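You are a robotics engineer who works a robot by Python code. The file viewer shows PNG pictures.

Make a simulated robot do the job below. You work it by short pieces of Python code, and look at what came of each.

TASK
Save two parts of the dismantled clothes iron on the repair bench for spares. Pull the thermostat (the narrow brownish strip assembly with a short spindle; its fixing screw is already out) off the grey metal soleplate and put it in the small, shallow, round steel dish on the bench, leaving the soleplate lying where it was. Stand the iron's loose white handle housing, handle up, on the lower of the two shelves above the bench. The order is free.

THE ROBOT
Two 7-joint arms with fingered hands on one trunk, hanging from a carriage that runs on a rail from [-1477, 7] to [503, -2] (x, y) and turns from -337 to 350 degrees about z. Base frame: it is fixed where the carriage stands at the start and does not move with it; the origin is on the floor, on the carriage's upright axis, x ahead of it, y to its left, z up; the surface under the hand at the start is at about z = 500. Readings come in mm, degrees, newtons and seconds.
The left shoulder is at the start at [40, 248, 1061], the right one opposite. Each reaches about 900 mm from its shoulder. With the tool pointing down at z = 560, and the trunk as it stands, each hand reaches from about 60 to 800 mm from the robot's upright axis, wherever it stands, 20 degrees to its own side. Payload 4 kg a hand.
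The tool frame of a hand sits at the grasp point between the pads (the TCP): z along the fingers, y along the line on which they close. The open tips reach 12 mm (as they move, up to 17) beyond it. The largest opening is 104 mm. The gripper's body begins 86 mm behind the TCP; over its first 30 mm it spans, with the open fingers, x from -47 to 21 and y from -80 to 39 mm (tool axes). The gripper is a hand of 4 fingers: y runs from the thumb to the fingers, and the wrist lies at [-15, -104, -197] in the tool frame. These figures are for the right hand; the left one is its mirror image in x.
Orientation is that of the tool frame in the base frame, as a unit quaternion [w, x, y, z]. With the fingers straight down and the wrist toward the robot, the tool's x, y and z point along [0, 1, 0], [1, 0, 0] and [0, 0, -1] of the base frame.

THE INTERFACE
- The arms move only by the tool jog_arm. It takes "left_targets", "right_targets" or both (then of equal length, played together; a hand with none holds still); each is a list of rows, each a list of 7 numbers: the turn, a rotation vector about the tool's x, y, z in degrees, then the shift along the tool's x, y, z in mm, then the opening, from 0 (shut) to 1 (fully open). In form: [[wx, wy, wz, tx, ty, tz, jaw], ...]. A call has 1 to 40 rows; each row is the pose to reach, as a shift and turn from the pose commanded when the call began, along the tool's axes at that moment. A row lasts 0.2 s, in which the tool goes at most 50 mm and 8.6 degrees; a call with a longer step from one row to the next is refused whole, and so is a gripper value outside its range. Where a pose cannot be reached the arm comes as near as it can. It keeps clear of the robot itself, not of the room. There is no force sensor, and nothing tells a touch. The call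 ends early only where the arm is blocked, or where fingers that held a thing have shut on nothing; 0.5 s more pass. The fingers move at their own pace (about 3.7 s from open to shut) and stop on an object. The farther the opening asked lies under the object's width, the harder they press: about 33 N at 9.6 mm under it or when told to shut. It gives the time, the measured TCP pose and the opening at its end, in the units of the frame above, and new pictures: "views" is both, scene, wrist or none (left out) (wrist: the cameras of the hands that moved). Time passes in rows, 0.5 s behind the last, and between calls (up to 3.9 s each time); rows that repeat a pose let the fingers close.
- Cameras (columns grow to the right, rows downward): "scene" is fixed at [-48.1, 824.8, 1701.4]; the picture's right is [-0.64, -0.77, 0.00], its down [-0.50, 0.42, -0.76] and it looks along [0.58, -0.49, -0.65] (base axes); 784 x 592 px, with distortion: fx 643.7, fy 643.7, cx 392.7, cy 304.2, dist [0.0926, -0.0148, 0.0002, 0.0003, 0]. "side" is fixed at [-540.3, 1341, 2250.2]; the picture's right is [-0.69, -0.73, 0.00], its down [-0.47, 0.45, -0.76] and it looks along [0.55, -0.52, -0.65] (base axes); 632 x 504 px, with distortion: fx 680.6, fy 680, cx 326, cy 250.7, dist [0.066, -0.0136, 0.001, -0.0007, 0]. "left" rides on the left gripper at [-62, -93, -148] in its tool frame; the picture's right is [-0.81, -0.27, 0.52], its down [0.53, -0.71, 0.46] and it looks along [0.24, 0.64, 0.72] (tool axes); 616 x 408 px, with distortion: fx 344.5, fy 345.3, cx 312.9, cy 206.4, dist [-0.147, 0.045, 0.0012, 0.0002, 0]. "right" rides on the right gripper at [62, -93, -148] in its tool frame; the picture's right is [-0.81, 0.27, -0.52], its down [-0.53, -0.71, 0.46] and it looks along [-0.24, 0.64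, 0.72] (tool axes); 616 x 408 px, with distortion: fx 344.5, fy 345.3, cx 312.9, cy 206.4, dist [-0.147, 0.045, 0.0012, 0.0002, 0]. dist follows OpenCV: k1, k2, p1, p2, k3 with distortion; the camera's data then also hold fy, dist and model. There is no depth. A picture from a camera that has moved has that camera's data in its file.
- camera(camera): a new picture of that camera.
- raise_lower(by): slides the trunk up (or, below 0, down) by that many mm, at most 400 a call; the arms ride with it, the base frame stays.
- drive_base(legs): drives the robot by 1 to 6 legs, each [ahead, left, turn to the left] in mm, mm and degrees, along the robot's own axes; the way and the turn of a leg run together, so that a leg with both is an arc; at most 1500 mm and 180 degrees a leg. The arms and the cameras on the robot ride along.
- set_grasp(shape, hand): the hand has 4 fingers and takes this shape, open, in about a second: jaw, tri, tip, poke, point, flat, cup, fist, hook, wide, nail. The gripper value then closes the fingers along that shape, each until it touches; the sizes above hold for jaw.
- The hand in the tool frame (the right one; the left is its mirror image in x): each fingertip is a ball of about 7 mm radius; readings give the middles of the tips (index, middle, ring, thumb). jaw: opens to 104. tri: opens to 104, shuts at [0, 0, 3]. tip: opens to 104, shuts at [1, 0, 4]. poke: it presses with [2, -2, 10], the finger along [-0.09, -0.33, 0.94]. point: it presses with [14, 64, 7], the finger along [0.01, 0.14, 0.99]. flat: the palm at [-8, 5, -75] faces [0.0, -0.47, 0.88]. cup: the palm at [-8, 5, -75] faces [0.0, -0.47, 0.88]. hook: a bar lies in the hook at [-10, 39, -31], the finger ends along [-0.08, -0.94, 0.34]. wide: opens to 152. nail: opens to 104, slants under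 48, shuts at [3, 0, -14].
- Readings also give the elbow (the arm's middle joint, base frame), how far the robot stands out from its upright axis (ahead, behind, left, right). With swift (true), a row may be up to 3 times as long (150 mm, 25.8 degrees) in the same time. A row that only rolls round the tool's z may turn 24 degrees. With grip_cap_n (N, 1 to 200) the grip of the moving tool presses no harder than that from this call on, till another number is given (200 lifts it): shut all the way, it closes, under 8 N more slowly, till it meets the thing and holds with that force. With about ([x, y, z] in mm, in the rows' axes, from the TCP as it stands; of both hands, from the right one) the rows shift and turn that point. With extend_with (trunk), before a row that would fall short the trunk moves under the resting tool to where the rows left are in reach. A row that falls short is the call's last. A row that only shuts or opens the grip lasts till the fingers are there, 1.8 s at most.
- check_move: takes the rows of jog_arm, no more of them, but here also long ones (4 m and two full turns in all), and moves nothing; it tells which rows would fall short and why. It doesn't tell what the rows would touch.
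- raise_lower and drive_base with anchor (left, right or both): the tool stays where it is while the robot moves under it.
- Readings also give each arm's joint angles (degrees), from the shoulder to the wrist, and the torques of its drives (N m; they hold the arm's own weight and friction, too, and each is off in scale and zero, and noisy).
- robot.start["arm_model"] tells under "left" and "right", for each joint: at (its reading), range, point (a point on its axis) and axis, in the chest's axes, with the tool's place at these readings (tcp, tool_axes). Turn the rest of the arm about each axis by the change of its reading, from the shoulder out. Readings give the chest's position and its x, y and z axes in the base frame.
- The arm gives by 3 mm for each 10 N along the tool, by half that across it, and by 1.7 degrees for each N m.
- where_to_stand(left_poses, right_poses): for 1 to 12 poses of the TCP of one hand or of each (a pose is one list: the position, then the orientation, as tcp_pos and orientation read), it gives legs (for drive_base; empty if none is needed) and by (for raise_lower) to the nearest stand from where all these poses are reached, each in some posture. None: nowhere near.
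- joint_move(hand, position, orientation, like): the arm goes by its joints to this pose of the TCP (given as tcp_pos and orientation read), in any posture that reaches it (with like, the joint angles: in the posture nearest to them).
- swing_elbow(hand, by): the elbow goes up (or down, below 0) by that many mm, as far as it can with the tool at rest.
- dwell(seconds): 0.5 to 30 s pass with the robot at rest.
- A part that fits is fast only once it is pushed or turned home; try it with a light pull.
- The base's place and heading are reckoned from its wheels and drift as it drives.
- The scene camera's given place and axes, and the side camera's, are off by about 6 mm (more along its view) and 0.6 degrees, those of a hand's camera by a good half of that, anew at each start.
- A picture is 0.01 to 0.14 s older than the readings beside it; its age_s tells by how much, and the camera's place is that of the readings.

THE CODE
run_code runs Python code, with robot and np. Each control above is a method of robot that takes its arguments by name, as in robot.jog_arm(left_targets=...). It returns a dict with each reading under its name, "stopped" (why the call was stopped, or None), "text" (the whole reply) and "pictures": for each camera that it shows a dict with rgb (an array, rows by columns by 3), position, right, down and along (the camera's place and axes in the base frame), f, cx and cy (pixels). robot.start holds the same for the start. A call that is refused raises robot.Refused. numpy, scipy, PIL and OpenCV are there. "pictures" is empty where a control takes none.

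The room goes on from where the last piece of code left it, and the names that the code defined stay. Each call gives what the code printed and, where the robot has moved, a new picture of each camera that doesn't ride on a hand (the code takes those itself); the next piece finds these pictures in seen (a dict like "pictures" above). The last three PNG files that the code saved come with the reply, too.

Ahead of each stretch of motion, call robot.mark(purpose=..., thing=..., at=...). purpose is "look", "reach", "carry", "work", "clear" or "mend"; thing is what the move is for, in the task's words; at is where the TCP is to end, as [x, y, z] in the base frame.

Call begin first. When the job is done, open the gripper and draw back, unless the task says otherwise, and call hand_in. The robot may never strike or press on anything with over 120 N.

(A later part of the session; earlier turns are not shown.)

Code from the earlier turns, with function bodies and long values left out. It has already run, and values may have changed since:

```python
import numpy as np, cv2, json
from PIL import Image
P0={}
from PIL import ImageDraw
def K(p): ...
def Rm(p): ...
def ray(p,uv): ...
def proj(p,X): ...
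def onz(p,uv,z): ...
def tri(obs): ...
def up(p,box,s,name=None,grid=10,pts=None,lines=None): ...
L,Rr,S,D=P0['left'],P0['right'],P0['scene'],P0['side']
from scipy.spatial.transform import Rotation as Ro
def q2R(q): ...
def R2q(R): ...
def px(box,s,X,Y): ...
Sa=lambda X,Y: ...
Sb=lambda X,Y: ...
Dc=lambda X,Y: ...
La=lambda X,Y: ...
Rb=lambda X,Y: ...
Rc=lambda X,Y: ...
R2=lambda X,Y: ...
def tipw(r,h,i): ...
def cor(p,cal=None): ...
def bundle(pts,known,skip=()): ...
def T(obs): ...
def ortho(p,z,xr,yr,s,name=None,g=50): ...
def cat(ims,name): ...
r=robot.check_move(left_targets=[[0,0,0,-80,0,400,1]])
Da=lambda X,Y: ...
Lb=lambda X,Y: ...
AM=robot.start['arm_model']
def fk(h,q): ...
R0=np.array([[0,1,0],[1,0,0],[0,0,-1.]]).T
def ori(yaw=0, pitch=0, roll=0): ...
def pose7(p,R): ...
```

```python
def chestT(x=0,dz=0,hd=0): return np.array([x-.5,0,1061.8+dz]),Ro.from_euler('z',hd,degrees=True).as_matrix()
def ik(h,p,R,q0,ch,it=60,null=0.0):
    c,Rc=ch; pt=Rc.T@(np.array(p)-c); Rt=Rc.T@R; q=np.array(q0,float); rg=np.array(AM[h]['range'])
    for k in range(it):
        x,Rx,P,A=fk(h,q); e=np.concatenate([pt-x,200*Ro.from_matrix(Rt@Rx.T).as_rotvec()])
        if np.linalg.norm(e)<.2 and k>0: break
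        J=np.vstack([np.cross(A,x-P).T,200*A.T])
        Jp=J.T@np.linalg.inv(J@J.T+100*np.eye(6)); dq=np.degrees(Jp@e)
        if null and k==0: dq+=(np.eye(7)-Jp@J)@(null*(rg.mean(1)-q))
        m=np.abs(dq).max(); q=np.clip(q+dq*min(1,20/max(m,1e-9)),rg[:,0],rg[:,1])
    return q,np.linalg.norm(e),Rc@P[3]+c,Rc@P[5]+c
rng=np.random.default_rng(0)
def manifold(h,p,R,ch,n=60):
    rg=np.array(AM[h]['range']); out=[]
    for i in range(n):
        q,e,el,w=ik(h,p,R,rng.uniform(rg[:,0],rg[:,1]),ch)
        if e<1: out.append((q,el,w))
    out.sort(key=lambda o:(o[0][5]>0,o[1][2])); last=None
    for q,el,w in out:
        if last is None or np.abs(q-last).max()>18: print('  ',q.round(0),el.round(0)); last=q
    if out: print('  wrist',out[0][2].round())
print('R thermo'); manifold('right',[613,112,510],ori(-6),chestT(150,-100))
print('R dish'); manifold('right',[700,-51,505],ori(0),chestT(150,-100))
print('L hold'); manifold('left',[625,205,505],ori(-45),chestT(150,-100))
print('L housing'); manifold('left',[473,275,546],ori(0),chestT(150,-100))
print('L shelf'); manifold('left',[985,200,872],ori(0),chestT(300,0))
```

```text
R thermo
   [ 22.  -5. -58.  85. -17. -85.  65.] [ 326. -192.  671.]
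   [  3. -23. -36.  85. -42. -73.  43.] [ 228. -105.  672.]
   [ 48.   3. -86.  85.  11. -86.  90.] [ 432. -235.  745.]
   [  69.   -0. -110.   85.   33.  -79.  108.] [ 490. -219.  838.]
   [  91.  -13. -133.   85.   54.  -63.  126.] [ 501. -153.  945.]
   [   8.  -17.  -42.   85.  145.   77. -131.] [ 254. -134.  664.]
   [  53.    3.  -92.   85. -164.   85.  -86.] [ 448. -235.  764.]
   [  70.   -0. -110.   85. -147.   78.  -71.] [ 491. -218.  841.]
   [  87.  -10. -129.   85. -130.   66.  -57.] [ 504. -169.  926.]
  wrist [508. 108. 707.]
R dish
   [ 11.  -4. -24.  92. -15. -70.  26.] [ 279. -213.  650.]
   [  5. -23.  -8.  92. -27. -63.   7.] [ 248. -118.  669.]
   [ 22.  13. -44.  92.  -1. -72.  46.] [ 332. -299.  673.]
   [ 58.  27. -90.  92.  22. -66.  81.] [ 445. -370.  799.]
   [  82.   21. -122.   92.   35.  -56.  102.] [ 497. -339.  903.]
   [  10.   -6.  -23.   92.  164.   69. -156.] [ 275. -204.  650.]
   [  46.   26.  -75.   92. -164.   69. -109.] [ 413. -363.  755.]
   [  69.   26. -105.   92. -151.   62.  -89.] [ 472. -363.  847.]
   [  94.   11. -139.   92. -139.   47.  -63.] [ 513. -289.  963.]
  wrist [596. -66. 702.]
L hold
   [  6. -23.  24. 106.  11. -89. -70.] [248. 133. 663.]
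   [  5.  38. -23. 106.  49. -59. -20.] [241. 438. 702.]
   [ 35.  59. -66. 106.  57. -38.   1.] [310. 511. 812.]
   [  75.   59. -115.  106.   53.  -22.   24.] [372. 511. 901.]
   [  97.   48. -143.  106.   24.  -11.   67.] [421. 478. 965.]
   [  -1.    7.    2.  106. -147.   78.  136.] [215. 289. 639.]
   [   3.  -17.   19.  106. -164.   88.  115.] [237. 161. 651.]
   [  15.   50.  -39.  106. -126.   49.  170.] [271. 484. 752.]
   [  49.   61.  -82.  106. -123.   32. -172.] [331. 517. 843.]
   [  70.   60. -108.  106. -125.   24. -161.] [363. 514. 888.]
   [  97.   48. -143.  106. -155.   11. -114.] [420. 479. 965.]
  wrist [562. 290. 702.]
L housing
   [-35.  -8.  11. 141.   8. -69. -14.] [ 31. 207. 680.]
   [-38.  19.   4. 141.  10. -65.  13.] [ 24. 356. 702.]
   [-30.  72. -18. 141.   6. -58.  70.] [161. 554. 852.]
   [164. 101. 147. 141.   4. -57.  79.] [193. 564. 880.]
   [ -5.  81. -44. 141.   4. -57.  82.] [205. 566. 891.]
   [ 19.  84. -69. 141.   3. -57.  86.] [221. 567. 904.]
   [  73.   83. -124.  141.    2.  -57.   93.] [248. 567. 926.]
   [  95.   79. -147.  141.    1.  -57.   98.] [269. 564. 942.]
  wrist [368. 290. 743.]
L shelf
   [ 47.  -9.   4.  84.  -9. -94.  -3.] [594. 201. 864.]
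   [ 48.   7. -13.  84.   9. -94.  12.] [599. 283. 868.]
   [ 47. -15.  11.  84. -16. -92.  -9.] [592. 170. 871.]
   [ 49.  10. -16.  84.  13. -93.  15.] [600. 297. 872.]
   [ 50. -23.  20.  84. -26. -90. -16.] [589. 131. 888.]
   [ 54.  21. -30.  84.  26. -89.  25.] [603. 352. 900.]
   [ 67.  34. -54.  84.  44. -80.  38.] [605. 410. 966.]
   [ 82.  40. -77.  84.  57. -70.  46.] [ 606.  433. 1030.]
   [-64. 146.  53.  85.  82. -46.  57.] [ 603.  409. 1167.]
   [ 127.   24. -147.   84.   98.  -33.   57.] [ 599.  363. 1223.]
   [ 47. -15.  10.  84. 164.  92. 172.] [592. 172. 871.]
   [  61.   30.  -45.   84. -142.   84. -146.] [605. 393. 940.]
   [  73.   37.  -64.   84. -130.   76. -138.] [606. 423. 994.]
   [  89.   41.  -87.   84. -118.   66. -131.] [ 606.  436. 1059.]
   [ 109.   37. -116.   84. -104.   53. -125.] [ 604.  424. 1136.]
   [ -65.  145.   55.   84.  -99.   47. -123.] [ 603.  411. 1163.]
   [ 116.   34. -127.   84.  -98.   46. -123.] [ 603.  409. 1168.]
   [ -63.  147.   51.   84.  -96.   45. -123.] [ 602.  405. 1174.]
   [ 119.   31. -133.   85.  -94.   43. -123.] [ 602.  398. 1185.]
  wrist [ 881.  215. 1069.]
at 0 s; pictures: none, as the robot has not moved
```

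```python
ch=chestT(0,-160)
print('R thermo'); manifold('right',[613,130,520],ori(-6),ch)
print('R dish'); manifold('right',[700,-51,515],ori(0),ch)
print('L hold'); manifold('left',np.array([602,167,506])-ori(-65)@np.array([-14,64,7]),ori(-65),ch)
print('L housing'); manifold('left',[473,275,546],ori(0),ch)
print(robot.where_to_stand(right_poses=[pose7([613,130,520],ori(-6))])['text'])
print(robot.where_to_stand(right_poses=[pose7([700,-51,515],ori(-6))])['text'])
print(robot.where_to_stand(left_poses=[pose7(np.array([602,167,506])-ori(-65)@np.array([-14,64,7]),ori(-65))])['text'])
```

```text
R thermo
   [ 39. -23. -35.  55. -21. -74.  49.] [ 242. -105.  691.]
   [ 57. -10. -71.  55.  15. -75.  70.] [ 310. -165.  740.]
   [ 72.  -8. -96.  55.  40. -69.  83.] [ 340. -173.  802.]
   [  86.  -12. -120.   55.   62.  -59.   93.] [ 349. -152.  865.]
   [  98.  -23. -145.   55.   89.  -45.   97.] [ 332. -105.  918.]
   [  39.  -23.  -35.   55.  159.   74. -131.] [ 242. -105.  691.]
   [  58.  -10.  -72.   55. -164.   75. -109.] [ 311. -166.  741.]
   [  82.  -11. -113.   55. -124.   62.  -90.] [ 349. -161.  847.]
   [  93.  -17. -133.   56. -105.   52.  -84.] [ 343. -131.  895.]
  wrist [508. 126. 717.]
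R dish
   [ 39. -12. -13.  60. -13. -66.  19.] [ 261. -171.  675.]
   [ 44.  -0. -34.  60.   4. -67.  32.] [ 284. -230.  687.]
   [ 52.   8. -54.  60.  19. -64.  44.] [ 308. -270.  718.]
   [ 63.  13. -75.  60.  34. -60.  55.] [ 331. -294.  764.]
   [  79.   13. -104.   60.   52.  -50.   68.] [ 355. -294.  832.]
   [  90.    8. -127.   60.   67.  -40.   76.] [ 364. -269.  885.]
   [  38.  -15.   -9.   60.  164.   65. -164.] [ 257. -160.  676.]
   [  50.    7.  -50.   60. -164.   65. -139.] [ 303. -263.  710.]
   [  67.   14.  -83.   61. -141.   57. -122.] [ 338. -297.  780.]
   [  83.   12. -112.   60. -123.   47. -109.] [ 359. -288.  850.]
   [  98.   -0. -146.   60.  -97.   30.  -99.] [ 364. -230.  922.]
  wrist [596. -66. 712.]
L hold
   [ 29.  -2.  15.  80.  27. -98. -72.] [224. 246. 633.]
   [ 27.  14.  -2.  80.  47. -90. -60.] [212. 324. 636.]
   [ 31.  29. -22.  80.  65. -77. -52.] [213. 397. 669.]
   [  38.  -19.   38.   80.    2. -103.  -89.] [251. 162. 669.]
   [ 33.  33. -28.  80.  70. -74. -50.] [215. 414. 682.]
   [  42.  -23.   46.   80.   -6. -103.  -94.] [261. 142. 687.]
   [ 36.  37. -34.  80.  75. -70. -49.] [218. 430. 698.]
   [ 46.  45. -53.  80.  87. -60. -47.] [230. 460. 744.]
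   [ 66.  50. -84.  80. 105. -46. -49.] [252. 478. 810.]
   [ 102.   39. -143.   80.  164.  -27.  -79.] [304. 436. 933.]
   [  35.   35.  -31.   80. -108.   71.  131.] [217. 423. 692.]
   [ 72.  50. -94.  80. -69.  43. 130.] [259. 478. 829.]
   [  86.   48. -114.   80.  -53.   35.  123.] [276. 471. 872.]
   [ 99. -22. 136.  80. 107.  71.  49.] [348. 147. 926.]
  wrist [557. 332. 710.]
L housing
   [ -1.  -8.  11. 125.   0. -87. -13.] [ 67. 210. 579.]
   [ -3.  10.   3. 125.  10. -85.   4.] [ 55. 308. 582.]
   [  4. -23.  19. 125.  -8. -86. -28.] [ 87. 131. 602.]
   [ -2.  26.  -4. 125.  17. -82.  18.] [ 58. 389. 608.]
   [  8.  56. -25. 125.  28. -71.  45.] [ 94. 509. 714.]
   [ 39.  71. -63. 125.  32. -61.  63.] [134. 546. 808.]
   [ 101.   68. -130.  125.   33.  -50.   83.] [183. 541. 909.]
   [-55. 130.  20. 125.  28. -40. 107.] [ 234.  491. 1000.]
   [  -0.   39.  -11.  125. -158.   78. -150.] [ 68. 447. 645.]
   [  28.   68.  -50.  125. -148.   64. -121.] [123. 540. 784.]
   [  48.   72.  -73.  125. -147.   59. -114.] [141. 548. 824.]
   [  99.   69. -128.  125. -147.   51.  -98.] [181. 542. 905.]
   [ -66.  118.   34.  125. -148.   46.  -88.] [204. 526. 947.]
  wrist [369. 290. 743.]
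legs: [[154.7, -0.7, 0.0]]
by: -100.0
legs: [[150.0, -0.7, 0.0]]
by: -100.0
legs: [[69.6, -0.3, 0.0]]
by: -100.0
at 0 s; pictures: scene, side
```

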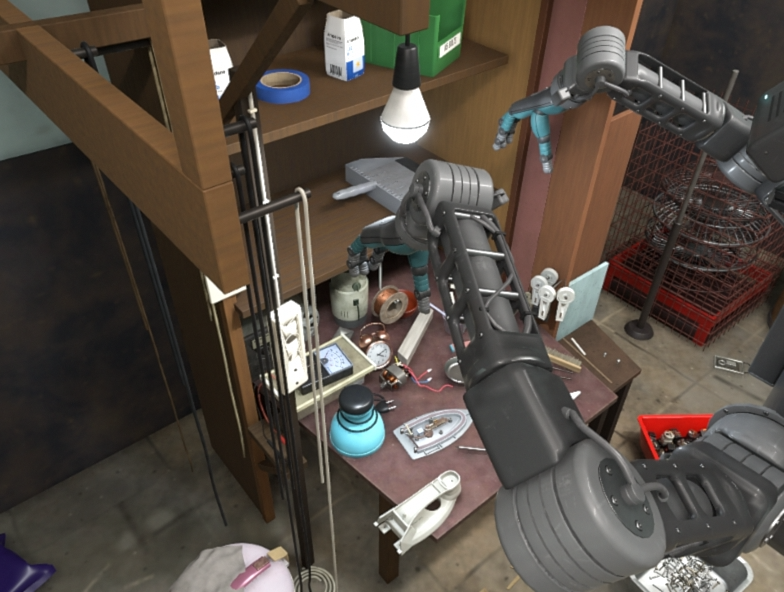

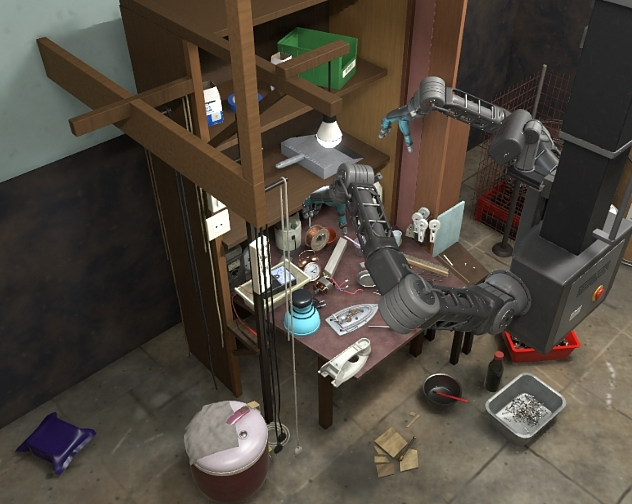

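```python
from scipy.interpolate import PchipInterpolator
CMD={'left':[np.array([487.2,358.8,1135.3]),ori(),1.0],'right':[np.array([631.8,-67.7,1134.7]),ori(),1.0]}
LAST=robot.start
def dense(start,wps):
    ps=np.array([start[0]]+[w[0] for w in wps],float); Rs=[start[1]]+[w[1] for w in wps]; js=np.array([start[2]]+[w[2] for w in wps],float)
    rv=np.array([Ro.from_matrix(start[1].T@R).as_rotvec(degrees=True) for R in Rs])
    d=np.maximum(np.maximum(np.linalg.norm(np.diff(ps,axis=0),axis=1),6*np.linalg.norm(np.diff(rv,axis=0),axis=1)),1e-3)
    s=np.concatenate([[0],np.cumsum(d)])
    return PchipInterpolator(s/s[-1],np.hstack([rv,(ps-start[0])@start[1],js[:,None]])),s[-1]
def prof(n):
    if n==1: return np.array([1.])
    k=np.arange(n)+.5; a=max(1,min(3,n/2)); v=np.minimum(1,np.minimum(k,n-k)/a); return np.cumsum(v)/v.sum()
def mkrows(paths,step=40,n=None,start=None):
    start=start or CMD
    F={h:dense(start[h],w) for h,w in paths.items()}
    n=n or 1
    while True:
        rows={h:f(prof(n)) for h,(f,l) in F.items()}; ok=True
        for r in rows.values():
            r[:,6]=np.clip(r[:,6],0,1)
            dd=np.diff(np.vstack([np.zeros(6),r[:,:6]]),axis=0)
            if np.linalg.norm(dd[:,3:],axis=1).max()>step or np.linalg.norm(dd[:,:3],axis=1).max()>min(8,max(2,step/5.5)): ok=False
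        if ok or n>=40: break
        n+=1
    return {h+'_targets':r.tolist() for h,r in rows.items()}
def show(r):
    print('stopped:',r['stopped'],'t',r.get('clock'))
    for h in('left','right'):
        if h+'_tcp_pos' in r:
            e=Ro.from_matrix(q2R(r[h+'_orientation'])@CMD[h][1].T).as_rotvec(degrees=True)
            print(h,r[h+'_tcp_pos'],'err',(np.array(r[h+'_tcp_pos'])-CMD[h][0]).round(1),e.round(1),'open',r[h+'_opening'],'q',r[h+'_joint angles'],'elbow',r[h+'_elbow'],'\n    tips',r[h+'_fingertips'],'tau',r[h+'_joint torques'])
    print(r.get('chest position'),r.get('robot x, y, heading'))
def go(paths,step=40,n=None,check=False,**kw):
    global LAST
    rows=mkrows(paths,step,n)
    if check:
        t=robot.check_move(**rows)['text']; print(len(list(rows.values())[0]),t); return t
    r=robot.jog_arm(**rows,**kw); LAST=r
    for h,w in paths.items(): CMD[h]=[np.array(w[-1][0],float),w[-1][1],w[-1][2]]
    show(r)
    if r['stopped']: print(r['text'])
    return r
def snap(c):
    p=robot.camera(camera=c)['pictures'][c]; p['cam']=c; return p
dz=np.array([0,0,160])
pl=np.array([602,167,506])-ori(-65)@np.array([-14,64,7]); print(pl)
go({'left':[(np.array([560,260,760])+dz,ori(-50),1),(pl+[0,0,100]+dz,ori(-65),1),(pl+dz,ori(-65),1)],
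    'right':[(np.array([610,70,760])+dz,ori(-6),.5),(np.array([613,130,600])+dz,ori(-6),.3),(np.array([613,130,515])+dz,ori(-6),.3)]},check=True)
```

```text
[587.641 230.92  513.   ]
18 left hand would fall short: row 15, 16, 17, 18 (row 15: joint 1, 5 at its end (1 is at the shoulder); short by 10.0 mm and 0.0 degrees; another posture of the arm reaches the last pose; with extend_with the robot looks for a place from which the rows are in reach)
left fingertips at the last pose, as now bent (base frame): [[607.0, 176.0, 669.0], [623.0, 182.0, 668.0], [639.0, 189.0, 672.0], [563.0, 284.0, 670.0]]
right fingertips at the last pose, as now bent (base frame): [[672.0, 130.0, 672.0], [672.0, 113.0, 671.0], [670.0, 96.0, 675.0], [555.0, 136.0, 673.0]]
at 0 s; pictures: scene, side
```

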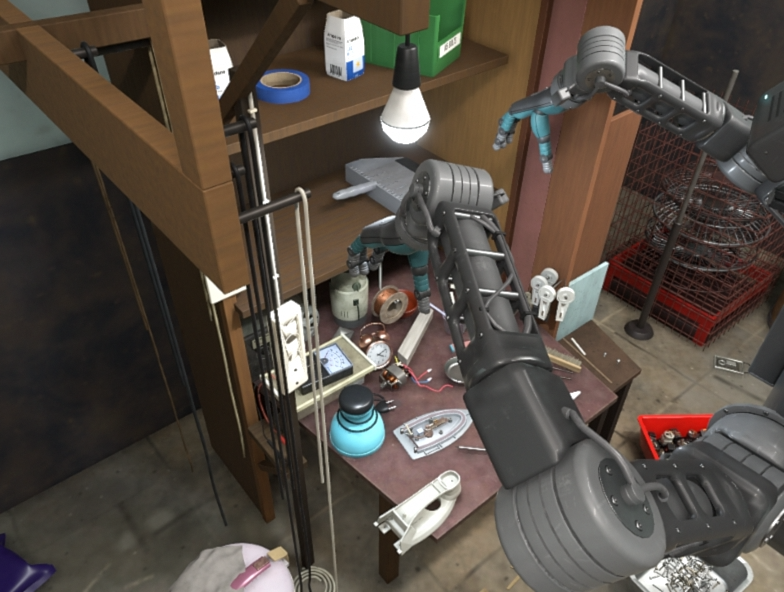

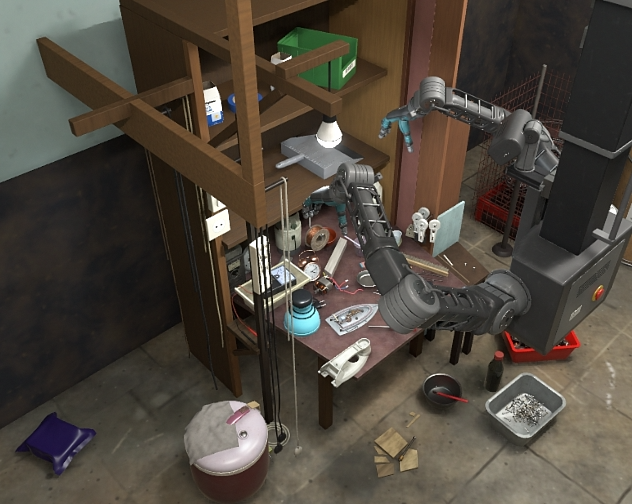

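```python
preL=pl+[-15,15,110]; RL=ori(-65)
qL,e,el,w=ik('left',preL,RL,[45,40,-45,90,70,-75,-45],ch); print(qL,e,el,w)
q0=np.array(robot.start['left_joint angles'])
for s in np.linspace(0,1,11):
    x,Rx,P,A=fk('left',q0+(qL-q0)*s); c=ch[0]
    print((x+c).round(),'tip',(x+c+Rx@[-14,64,7]).round(),'side',(x+c+Rx@[47,0,-80]).round(),'wrist',(P[5]+c).round(),'elbow',(P[3]+c).round(),Rx[:,2].round(2))
def vcam(h,p,R):
    b=P0[h]; q=dict(b); R00=ori(); p0=np.array(robot.start[h+'_tcp_pos'])
    M=R@R00.T; q['position']=np.array(p)+M@(b['position']-p0)
    for k in('right','down','along'): q[k]=M@b[k]
    return q
TH=np.array([[617,140,524],[611,82,512],[602,167,506]])
print(proj(vcam('left',preL,RL),TH))
for p in([610,60,640],[612,90,600],[613,100,570],[613,100,520]): print(p,proj(vcam('right',p,ori(-6)),TH).round().tolist())
```

```text
[ 43.075  46.181 -35.53   90.852  82.037 -75.984 -39.512] 0.10527600988837411 [219.966 470.092 745.341] [542.035 346.941 820.271]
[487. 359. 976.] tip [551. 345. 969.] side [ 487.  406. 1056.] wrist [ 382.  374. 1173.] elbow [  76.  520. 1078.] [ 0. -0. -1.]
[486. 413. 954.] tip [550. 399. 948.] side [ 486.  462. 1033.] wrist [ 381.  434. 1151.] elbow [  64.  542. 1041.] [ 0.   -0.02 -1.  ]
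[486. 455. 921.] tip [549. 438. 914.] side [488. 505. 999.] wrist [ 383.  483. 1117.] elbow [  58.  558. 1000.] [-0.   -0.05 -1.  ]
[487. 481. 879.] tip [550. 461. 872.] side [493. 533. 955.] wrist [ 388.  519. 1076.] elbow [ 60. 569. 958.] [-0.02 -0.07 -1.  ]
[493. 491. 832.] tip [553. 465. 825.] side [504. 544. 907.] wrist [ 400.  541. 1029.] elbow [ 67. 573. 916.] [-0.04 -0.09 -1.  ]
[502. 483. 783.] tip [560. 452. 776.] side [520. 536. 858.] wrist [418. 546. 981.] elbow [ 82. 570. 875.] [-0.06 -0.1  -0.99]
[516. 460. 737.] tip [568. 421. 730.] side [540. 511. 811.] wrist [440. 535. 934.] elbow [102. 562. 838.] [-0.07 -0.1  -0.99]
[531. 422. 697.] tip [577. 376. 690.] side [562. 469. 770.] wrist [467. 508. 893.] elbow [127. 547. 805.] [-0.08 -0.09 -0.99]
[547. 372. 663.] tip [585. 318. 657.] side [584. 412. 738.] wrist [495. 467. 859.] elbow [156. 527. 779.] [-0.08 -0.07 -0.99]
[561. 312. 639.] tip [588. 253. 633.] side [603. 343. 716.] wrist [521. 412. 835.] elbow [188. 501. 758.] [-0.05 -0.04 -1.  ]
[573. 246. 623.] tip [587. 182. 616.] side [615. 266. 703.] wrist [542. 347. 820.] elbow [220. 470. 745.] [ 0.  0. -1.]
[[337.807 201.548]
 [351.368 157.979]
 [359.307 232.728]]
[610, 60, 640] [[141.0, 268.0], [205.0, 309.0], [95.0, 278.0]]
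[612, 90, 600] [[189.0, 270.0], [256.0, 315.0], [138.0, 281.0]]
[613, 100, 570] [[216.0, 263.0], [286.0, 312.0], [158.0, 276.0]]
[613, 100, 520] [[246.0, 230.0], [327.0, 292.0], [175.0, 245.0]]
at 0 s; pictures: none, as the robot has not moved
```

```python
HP=np.array([[47,0,-80],[47,41,-30],[-14,64,7],[47,-52,-129],[60,-104,-197],[15,-60,-220],[-62,-93,-148]])
OBS=np.array([[512,481],[555,512],[539,545],[745,395]])
def evalpath(q0,q1,ch,verbose=False):
    c=ch[0]; xs=[];cl=1e9
    for s in np.linspace(0,1,13):
        x,Rx,P,A=fk('left',q0+(q1-q0)*s); xs.append(x+c)
        W=np.vstack([x+c+HP@Rx.T]); d=np.linalg.norm(W[:,None,:2]-OBS[None],axis=2).min()
        F=np.array([P[3]+(P[5]-P[3])*t+c for t in np.linspace(0,1,6)]); d=min(d,np.linalg.norm(F[:,None,:2]-OBS[None],axis=2).min()-50); cl=min(cl,d)
        if verbose: print((x+c).round(),'wrist',(P[5]+c).round(),'elbow',(P[3]+c).round(),Rx[:,2].round(2),round(d))
    xs=np.array(xs); u=xs[-1]-xs[0]; u/=np.linalg.norm(u); dev=np.linalg.norm(np.cross(xs-xs[0],u),axis=1).max()
    return cl,dev
res=[]
for p,yaw in [([490,280,850],0),([490,270,800],-10),([500,260,760],-20),([520,250,720],-30),([480,240,760],0),([470,270,850],-20),([540,240,680],-45),([573,246,623],-65)]:
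    seen_=[]
    for seed in ([0,85,-10,120,70,-80,30],[30,80,-30,120,70,-80,30],[60,75,-60,115,80,-70,30],[90,70,-100,110,90,-50,30],[20,60,-20,115,50,-90,10]):
        q,e,el,w=ik('left',p,ori(yaw),seed,ch)
        if e<1 and q[1]<88:
            cl,dev=evalpath(q0,q,ch); print(p,yaw,q.round(),el.round(),round(cl),round(dev))
```

```text
[490, 280, 850] 0 [  58.   55.  -26.  123.   62. -106.   43.] [219. 508. 821.] 14 128
[490, 280, 850] 0 [  59.   57.  -28.  123.   63. -104.   44.] [215. 514. 829.] 15 127
[490, 280, 850] 0 [ 78.  68. -51. 123.  72. -92.  49.] [186. 539. 890.] 15 122
[490, 280, 850] 0 [113.  72. -90. 123.  79. -81.  52.] [159. 548. 951.] 20 127
[490, 280, 850] 0 [  53.   49.  -19.  123.   56. -112.   39.] [234. 485. 791.] 13 135
[490, 270, 800] -10 [ 48.  59. -24. 125.  63. -95.  35.] [191. 519. 801.] 12 122
[490, 270, 800] -10 [ 50.  61. -27. 125.  65. -93.  36.] [186. 526. 814.] 12 121
[490, 270, 800] -10 [ 72.  72. -54. 125.  72. -81.  41.] [165. 548. 880.] 13 120
[490, 270, 800] -10 [108.  75. -93. 125.  78. -71.  43.] [149. 553. 936.] 15 130
[490, 270, 800] -10 [  43.   52.  -17.  125.   59. -101.   32.] [202. 499. 771.] 12 127
[500, 260, 760] -20 [ 39.  55. -21. 123.  62. -89.  23.] [184. 509. 770.] 3 126
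[500, 260, 760] -20 [ 44.  61. -28. 123.  66. -84.  25.] [177. 526. 800.] 3 123
[500, 260, 760] -20 [ 67.  72. -56. 123.  73. -72.  30.] [162. 548. 869.] 4 124
[500, 260, 760] -20 [104.  75. -96. 123.  78. -62.  33.] [153. 553. 926.] 10 134
[500, 260, 760] -20 [ 36.  50. -16. 123.  59. -94.  20.] [190. 493. 748.] 2 130
[520, 250, 720] -30 [ 35.  50. -20. 118.  62. -85.   9.] [186. 492. 742.] 7 139
[520, 250, 720] -30 [ 41.  58. -29. 118.  67. -78.  12.] [181. 515. 779.] 7 134
[520, 250, 720] -30 [ 64.  69. -58. 118.  75. -65.  17.] [174. 541. 854.] 8 134
[520, 250, 720] -30 [ 98.  72. -97. 118.  81. -54.  20.] [170. 546. 917.] 8 141
[520, 250, 720] -30 [ 34.  48. -18. 118.  60. -87.   8.] [189. 482. 731.] 8 141
[480, 240, 760] 0 [  44.   53.  -28.  130.   50. -100.   48.] [202. 499. 771.] 12 140
[480, 240, 760] 0 [ 48.  57. -33. 130.  53. -97.  51.] [198. 512. 793.] 13 137
[480, 240, 760] 0 [ 69.  67. -58. 130.  61. -86.  58.] [185. 537. 865.] 11 133
[480, 240, 760] 0 [105.  70. -96. 130.  66. -75.  64.] [174. 544. 935.] 18 136
[480, 240, 760] 0 [  39.   46.  -21.  130.   45. -106.   43.] [207. 475. 738.] 11 146
[470, 270, 850] -20 [ 55.  61. -23. 124.  75. -96.  27.] [193. 526. 828.] 18 108
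[470, 270, 850] -20 [ 76.  73. -49. 124.  83. -83.  29.] [160. 551. 892.] 18 106
[470, 270, 850] -20 [112.  76. -89. 124.  89. -73.  30.] [137. 557. 942.] 17 117
[470, 270, 850] -20 [  50.   53.  -15.  124.   70. -103.   24.] [212. 504. 796.] 18 114
[540, 240, 680] -45 [ 35.  47. -23. 109.  68. -81. -11.] [195. 476. 728.] 5 153
[540, 240, 680] -45 [ 41.  54. -33. 109.  73. -74.  -8.] [193. 501. 765.] 4 148
[540, 240, 680] -45 [ 61.  64. -60. 109.  83. -61.  -5.] [192. 529. 836.] 5 146
[540, 240, 680] -45 [ 93.  67. -97. 109.  92. -49.  -4.] [195. 535. 905.] 11 146
[540, 240, 680] -45 [ 34.  45. -21. 109.  67. -82. -11.] [196. 471. 722.] 5 154
[573, 246, 623] -65 [ 39.  41. -27.  91.  76. -82. -41.] [220. 450. 720.] -20 183
[573, 246, 623] -65 [ 44.  47. -37.  91.  83. -75. -39.] [220. 473. 750.] -18 177
[573, 246, 623] -65 [ 59.  55. -61.  91.  96. -63. -39.] [225. 500. 809.] -22 169
[573, 246, 623] -65 [ 84.  58. -94.  91. 111. -51. -43.] [234. 509. 878.] -25 160
[573, 246, 623] -65 [ 39.  41. -27.  91.  76. -82. -41.] [220. 450. 720.] -20 183
at 0 s; pictures: none, as the robot has not moved
```

```python
def simjog(h,q,start,wps,ch,null=0,n=20):
    f,l=dense(start,wps); out=[]
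    for r in f(np.linspace(0,1,n)):
        R=start[1]@Ro.from_rotvec(r[:3],degrees=True).as_matrix(); p=start[0]+start[1]@r[3:6]
        q,e,el,w=ik(h,p,R,q,ch,null=null); out.append((q,e,el,w,p))
    return out
s0=[np.array([487.2,358.8,975.3]),ori(),1]
for mid,ym in [([450,260,800],0),([430,270,800],-20),([470,240,800],-25),([480,230,760],-35),([440,250,780],-40)]:
    o=simjog('left',q0,s0,[(np.array(mid),ori(ym),1)],ch); qm=o[-1][0]; print(mid,ym,qm.round(),o[-1][2].round())
    for p,yaw in [([520,240,720],-40),([550,240,670],-55),([573,246,623],-65)]:
        for seed in ([30,70,-30,120,70,-80,0],[60,75,-60,115,80,-70,0]):
            q,e,el,w=ik('left',p,ori(yaw),seed,ch); cl,dev=evalpath(qm,q,ch); print('    ',p,yaw,q.round(),el.round(),round(cl),round(dev))
```

```text
[450, 260, 800] 0 [-11. 122.  22. 134.  85. -54.  65.] [ 101.  518. 1075.]
     [520, 240, 720] -40 [ 41.  55. -28. 115.  72. -79.   1.] [189. 506. 770.] 71 110
     [520, 240, 720] -40 [ 63.  67. -57. 115.  81. -65.   5.] [181. 537. 849.] 67 109
     [550, 240, 670] -55 [ 41.  49. -31. 102.  77. -77. -22.] [205. 485. 751.] 43 136
     [550, 240, 670] -55 [ 61.  61. -59. 102.  90. -63. -20.] [205. 519. 827.] 44 129
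     [573, 246, 623] -65 [ 42.  45. -34.  91.  81. -77. -40.] [220. 468. 742.] 4 162
     [573, 246, 623] -65 [ 59.  55. -60.  91.  95. -63. -39.] [225. 500. 809.] 6 150
[430, 270, 800] -20 [ -5. 105.  19. 134.  91. -56.  33.] [ 77. 558. 995.]
     [520, 240, 720] -40 [ 41.  55. -28. 115.  72. -79.   1.] [189. 506. 770.] 97 72
     [520, 240, 720] -40 [ 63.  67. -57. 115.  81. -65.   5.] [181. 537. 849.] 98 62
     [550, 240, 670] -55 [ 41.  49. -31. 102.  77. -77. -22.] [205. 485. 751.] 51 93
     [550, 240, 670] -55 [ 61.  61. -59. 102.  90. -63. -20.] [205. 519. 827.] 55 78
     [573, 246, 623] -65 [ 42.  45. -34.  91.  81. -77. -40.] [220. 468. 742.] 13 114
     [573, 246, 623] -65 [ 59.  55. -60.  91.  95. -63. -39.] [225. 500. 809.] 21 94
[470, 240, 800] -25 [-19. 118.  27. 127.  98. -45.  29.] [ 119.  527. 1051.]
     [520, 240, 720] -40 [ 41.  55. -28. 115.  72. -79.   1.] [189. 506. 770.] 71 124
     [520, 240, 720] -40 [ 63.  67. -57. 115.  81. -65.   5.] [181. 537. 849.] 70 121
     [550, 240, 670] -55 [ 41.  49. -31. 102.  77. -77. -22.] [205. 485. 751.] 33 151
     [550, 240, 670] -55 [ 61.  61. -59. 102.  90. -63. -20.] [205. 519. 827.] 35 142
     [573, 246, 623] -65 [ 42.  45. -34.  91.  81. -77. -40.] [220. 468. 742.] -4 177
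     [573, 246, 623] -65 [ 59.  55. -60.  91.  95. -63. -39.] [225. 500. 809.] -2 164
[480, 230, 760] -35 [-28. 119.  29. 124. 101. -38.  16.] [ 142.  525. 1040.]
     [520, 240, 720] -40 [ 41.  55. -28. 115.  72. -79.   1.] [189. 506. 770.] 68 133
     [520, 240, 720] -40 [ 63.  67. -57. 115.  81. -65.   5.] [181. 537. 849.] 67 132
     [550, 240, 670] -55 [ 41.  49. -31. 102.  77. -77. -22.] [205. 485. 751.] 30 163
     [550, 240, 670] -55 [ 61.  61. -59. 102.  90. -63. -20.] [205. 519. 827.] 32 156
     [573, 246, 623] -65 [ 42.  45. -34.  91.  81. -77. -40.] [220. 468. 742.] -5 191
     [573, 246, 623] -65 [ 59.  55. -60.  91.  95. -63. -39.] [225. 500. 809.] -3 179
[440, 250, 780] -40 [-17. 108.  25. 129. 104. -48.   6.] [ 99. 554. 999.]
     [520, 240, 720] -40 [ 41.  55. -28. 115.  72. -79.   1.] [189. 506. 770.] 86 90
     [520, 240, 720] -40 [ 63.  67. -57. 115.  81. -65.   5.] [181. 537. 849.] 87 81
     [550, 240, 670] -55 [ 41.  49. -31. 102.  77. -77. -22.] [205. 485. 751.] 40 113
     [550, 240, 670] -55 [ 61.  61. -59. 102.  90. -63. -20.] [205. 519. 827.] 44 99
     [573, 246, 623] -65 [ 42.  45. -34.  91.  81. -77. -40.] [220. 468. 742.] 3 136
     [573, 246, 623] -65 [ 59.  55. -60.  91.  95. -63. -39.] [225. 500. 809.] 9 118
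at 0 s; pictures: none, as the robot has not moved
```

```python
robot.mark(purpose='reach',thing='thermostat',at=[611,80,630])
r=robot.set_grasp(shape='tip',hand='right'); r=robot.set_grasp(shape='point',hand='left')
r=robot.raise_lower(by=-160)
for h in CMD: CMD[h][0]=CMD[h][0]+[0,0,-160]
show(r)
paths={'left':[(np.array([430,268,795.]),ori(-20),1)],'right':[(np.array([611,80,630.]),ori(-6),.45)]}
t=go(paths,check=True)
if 'every row' in t and not r['stopped']:
    r=go(paths)
    R1=snap('right'); L1=snap('left')
    up(R1,(0,0,616,408),2,'a.png',grid=0); up(L1,(0,0,616,408),2,'b.png',grid=0); up(R1,(80,220,300,380),5.5,'c.png')
```

```text
stopped: None t 4.8
left [486.1, 360.2, 974.4] err [-1.1  1.4 -0.9] [0. 0. 0.] open 0.0 q [-3.1, 120.5, 29.6, 106.3, 109.0, -70.5, 30.8] elbow [76.0, 522.5, 1078.7] 
    tips [[-14.7, 62.5, -0.2], [10.4, -7.6, -57.0], [25.0, -10.5, -63.4], [-17.4, 29.7, -27.3]] tau [6.15, 13.02, 8.42, -3.08, -0.55, 1.06, 0.0]
right [633.1, -68.1, 973.7] err [ 1.3 -0.4 -1. ] [0.1 0.1 0. ] open 104.1 q [107.0, 19.3, -70.8, 72.2, -111.8, 95.4, -131.3] elbow [337.7, -327.5, 1000.0] 
    tips [[-0.8, 58.7, 2.3], [-8.8, -4.7, -48.0], [-24.7, -7.1, -54.9], [0.3, -59.5, 2.2]] tau [20.83, 0.26, 10.46, -0.96, -0.29, -0.45, 0.02]
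[0.1, -0.5, 900.8] [-1.9, -0.1, 0.3]
13 every row is in reach
left fingertips at the last pose, as now bent (base frame): [[485.0, 233.0, 794.0], [427.0, 280.0, 851.0], [429.0, 295.0, 857.0], [452.0, 241.0, 821.0]]
right fingertips at the last pose, as now bent (base frame): [[670.0, 74.0, 628.0], [607.0, 71.0, 677.0], [602.0, 56.0, 685.0], [552.0, 86.0, 628.0]]
stopped: None t 7.9
left [432.4, 267.2, 795.1] err [ 2.4 -0.8  0.1] [0.1 0.1 0.2] open 0.0 q [-5.8, 106.3, 18.6, 134.5, 90.3, -55.3, 34.4] elbow [80.8, 559.1, 1000.4] 
    tips [[-14.7, 62.5, -0.2], [10.4, -7.6, -57.0], [25.0, -10.5, -63.4], [-17.4, 29.7, -27.3]] tau [5.7, 10.9, 7.69, -1.79, -0.57, 0.93, 0.05]
right [611.9, 78.9, 631.4] err [ 0.9 -1.1  1.4] [-0.2  0.1 -0. ] open 44.4 q [81.7, 4.8, -90.8, 75.2, -134.1, 79.4, -98.7] elbow [364.8, -242.5, 856.1] 
    tips [[0.1, 29.5, 4.0], [-9.0, -3.3, -47.8], [-24.7, -7.1, -54.9], [-1.0, -31.6, 2.3]] tau [19.75, -0.47, 11.62, 0.33, -0.56, -0.17, 0.08]
[0.3, -0.2, 901.1] [-1.9, -0.1, 0.3]
at 8 s; pictures: scene, side, a.png, b.png, c.png
```

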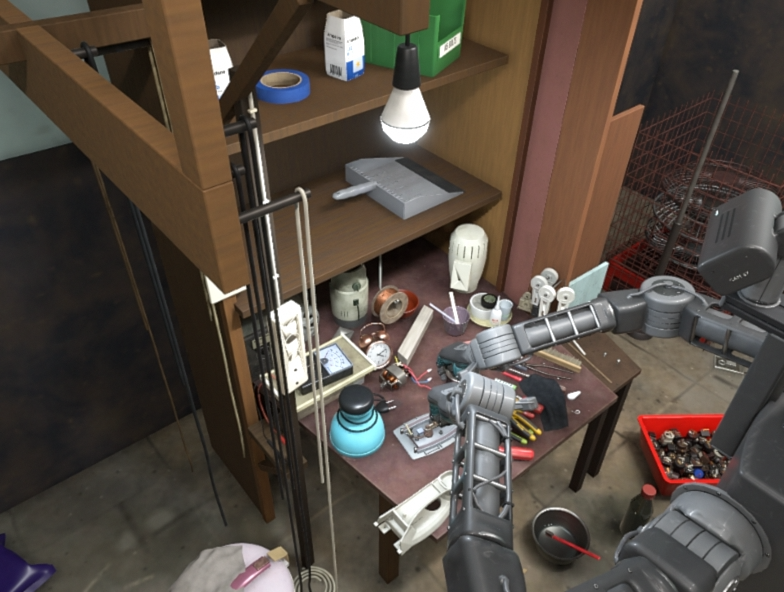

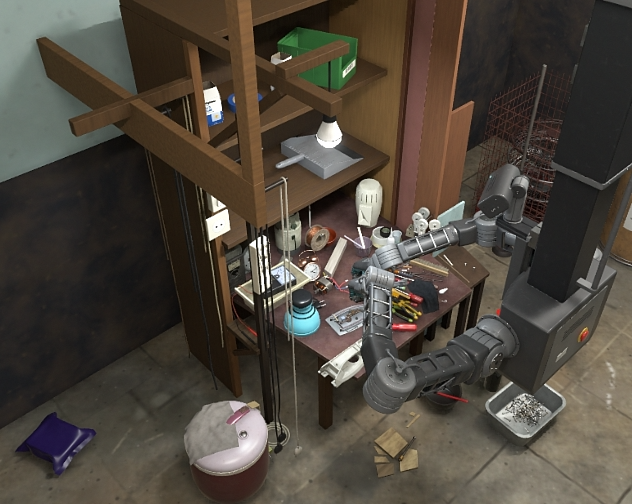

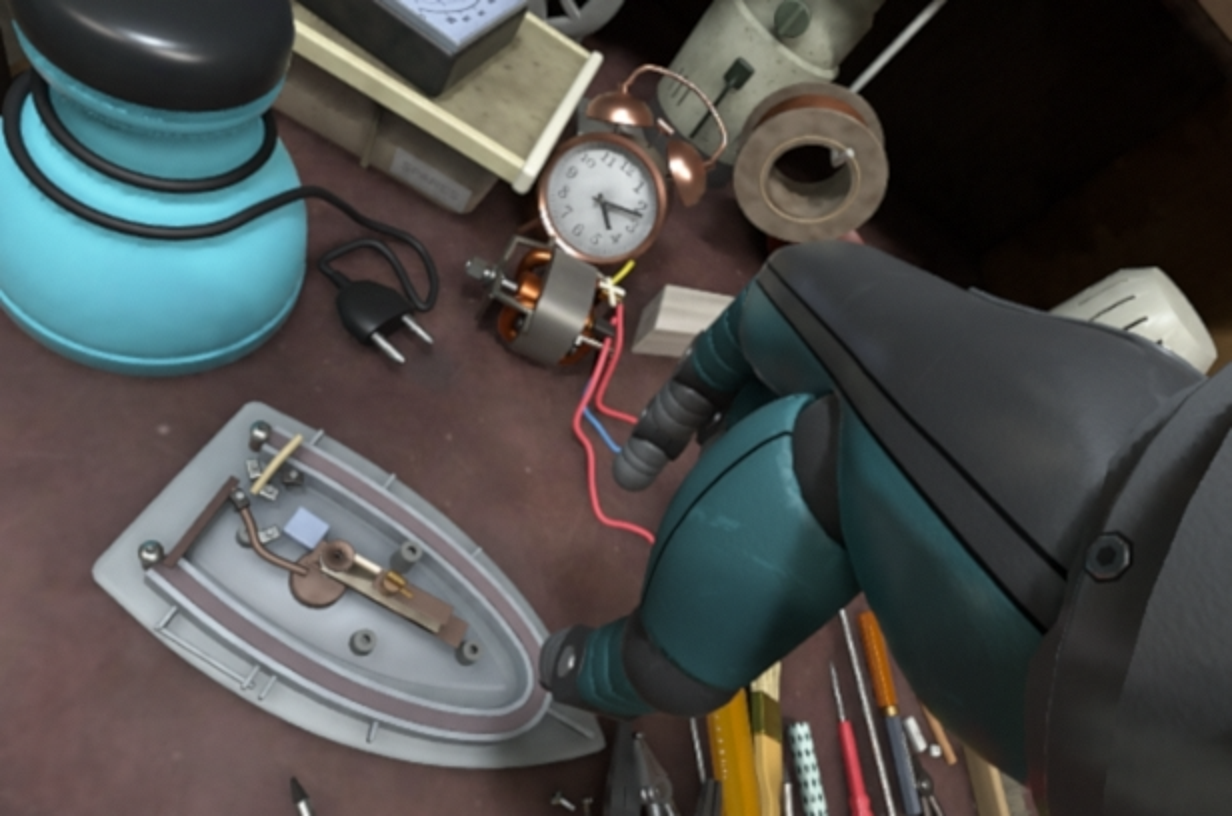

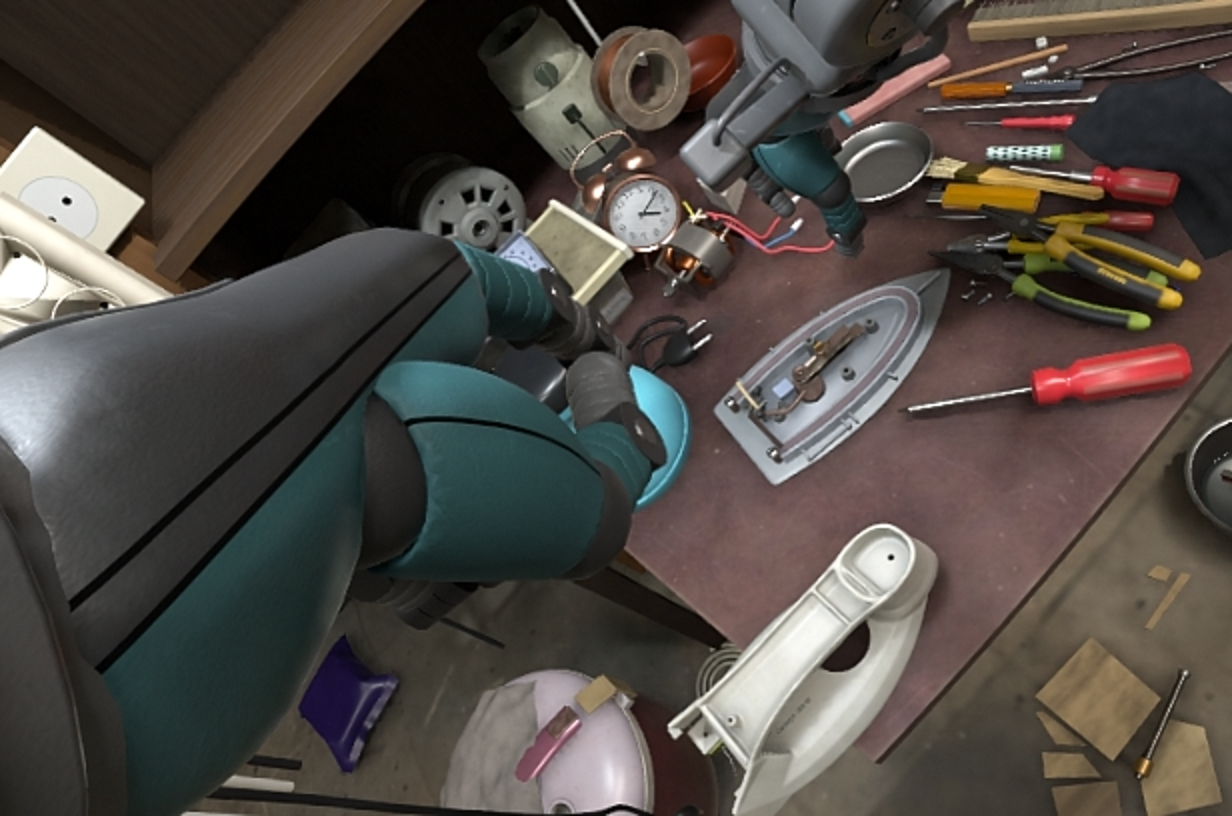

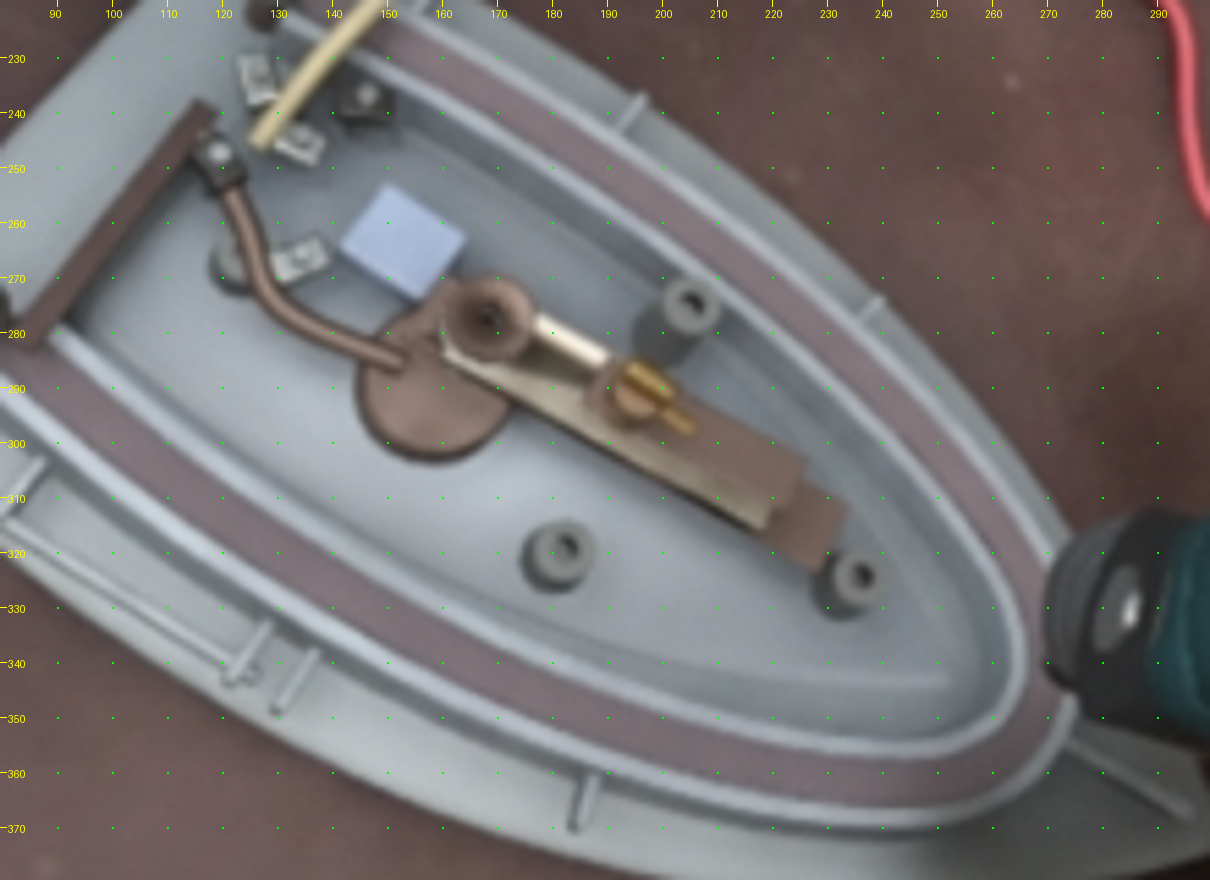

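```python
def snapn(c,n=6):
    ps=[snap(c) for i in range(n)]; p=dict(ps[0]); p['rgb']=np.mean([q['rgb'].astype(float) for q in ps],0).round().astype(np.uint8); return p
def sharp(p,a=1.2,s=1.0):
    q=dict(p); f=p['rgb'].astype(float); q['rgb']=np.clip(f+a*(f-cv2.GaussianBlur(f,(0,0),s)),0,255).astype(np.uint8); return q
up(sharp(R1),(130,245,250,340),11,'a.png'); up(L1,(350,125,485,250),9,'b.png'); up(L1,(325,250,480,408),7,'c.png')
qm=np.array(LAST['left_joint angles'])
for p,yaw in [([520,250,700],-40),([510,250,690],-45),([530,250,680],-45)]:
    for seed in ([30,70,-30,120,70,-80,0],[60,75,-60,115,80,-70,0]):
        q,e,el,w=ik('left',p,ori(yaw),seed,ch); cl,dev=evalpath(qm,q,ch); print('    ',p,yaw,q.round(),el.round(),round(cl),round(dev))
print(R1['position'],L1['position'])
```

```text
[520, 250, 700] -40 [ 38.  57. -28. 115.  72. -76.  -1.] [177. 512. 769.] 93 72
     [520, 250, 700] -40 [ 61.  69. -58. 115.  81. -62.   3.] [172. 541. 847.] 94 64
     [510, 250, 690] -45 [ 36.  58. -28. 115.  75. -74.  -6.] [168. 517. 771.] 93 70
     [510, 250, 690] -45 [ 60.  70. -58. 115.  85. -60.  -4.] [166. 544. 847.] 94 62
     [530, 250, 680] -45 [ 37.  55. -29. 110.  74. -75.  -9.] [181. 506. 761.] 77 79
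     [530, 250, 680] -45 [ 60.  67. -59. 110.  84. -60.  -6.] [179. 536. 839.] 80 69
[526.3 151.1 778.4] [322.7 240.9 942. ]
at 8 s; pictures: a.png, b.png, c.png
```

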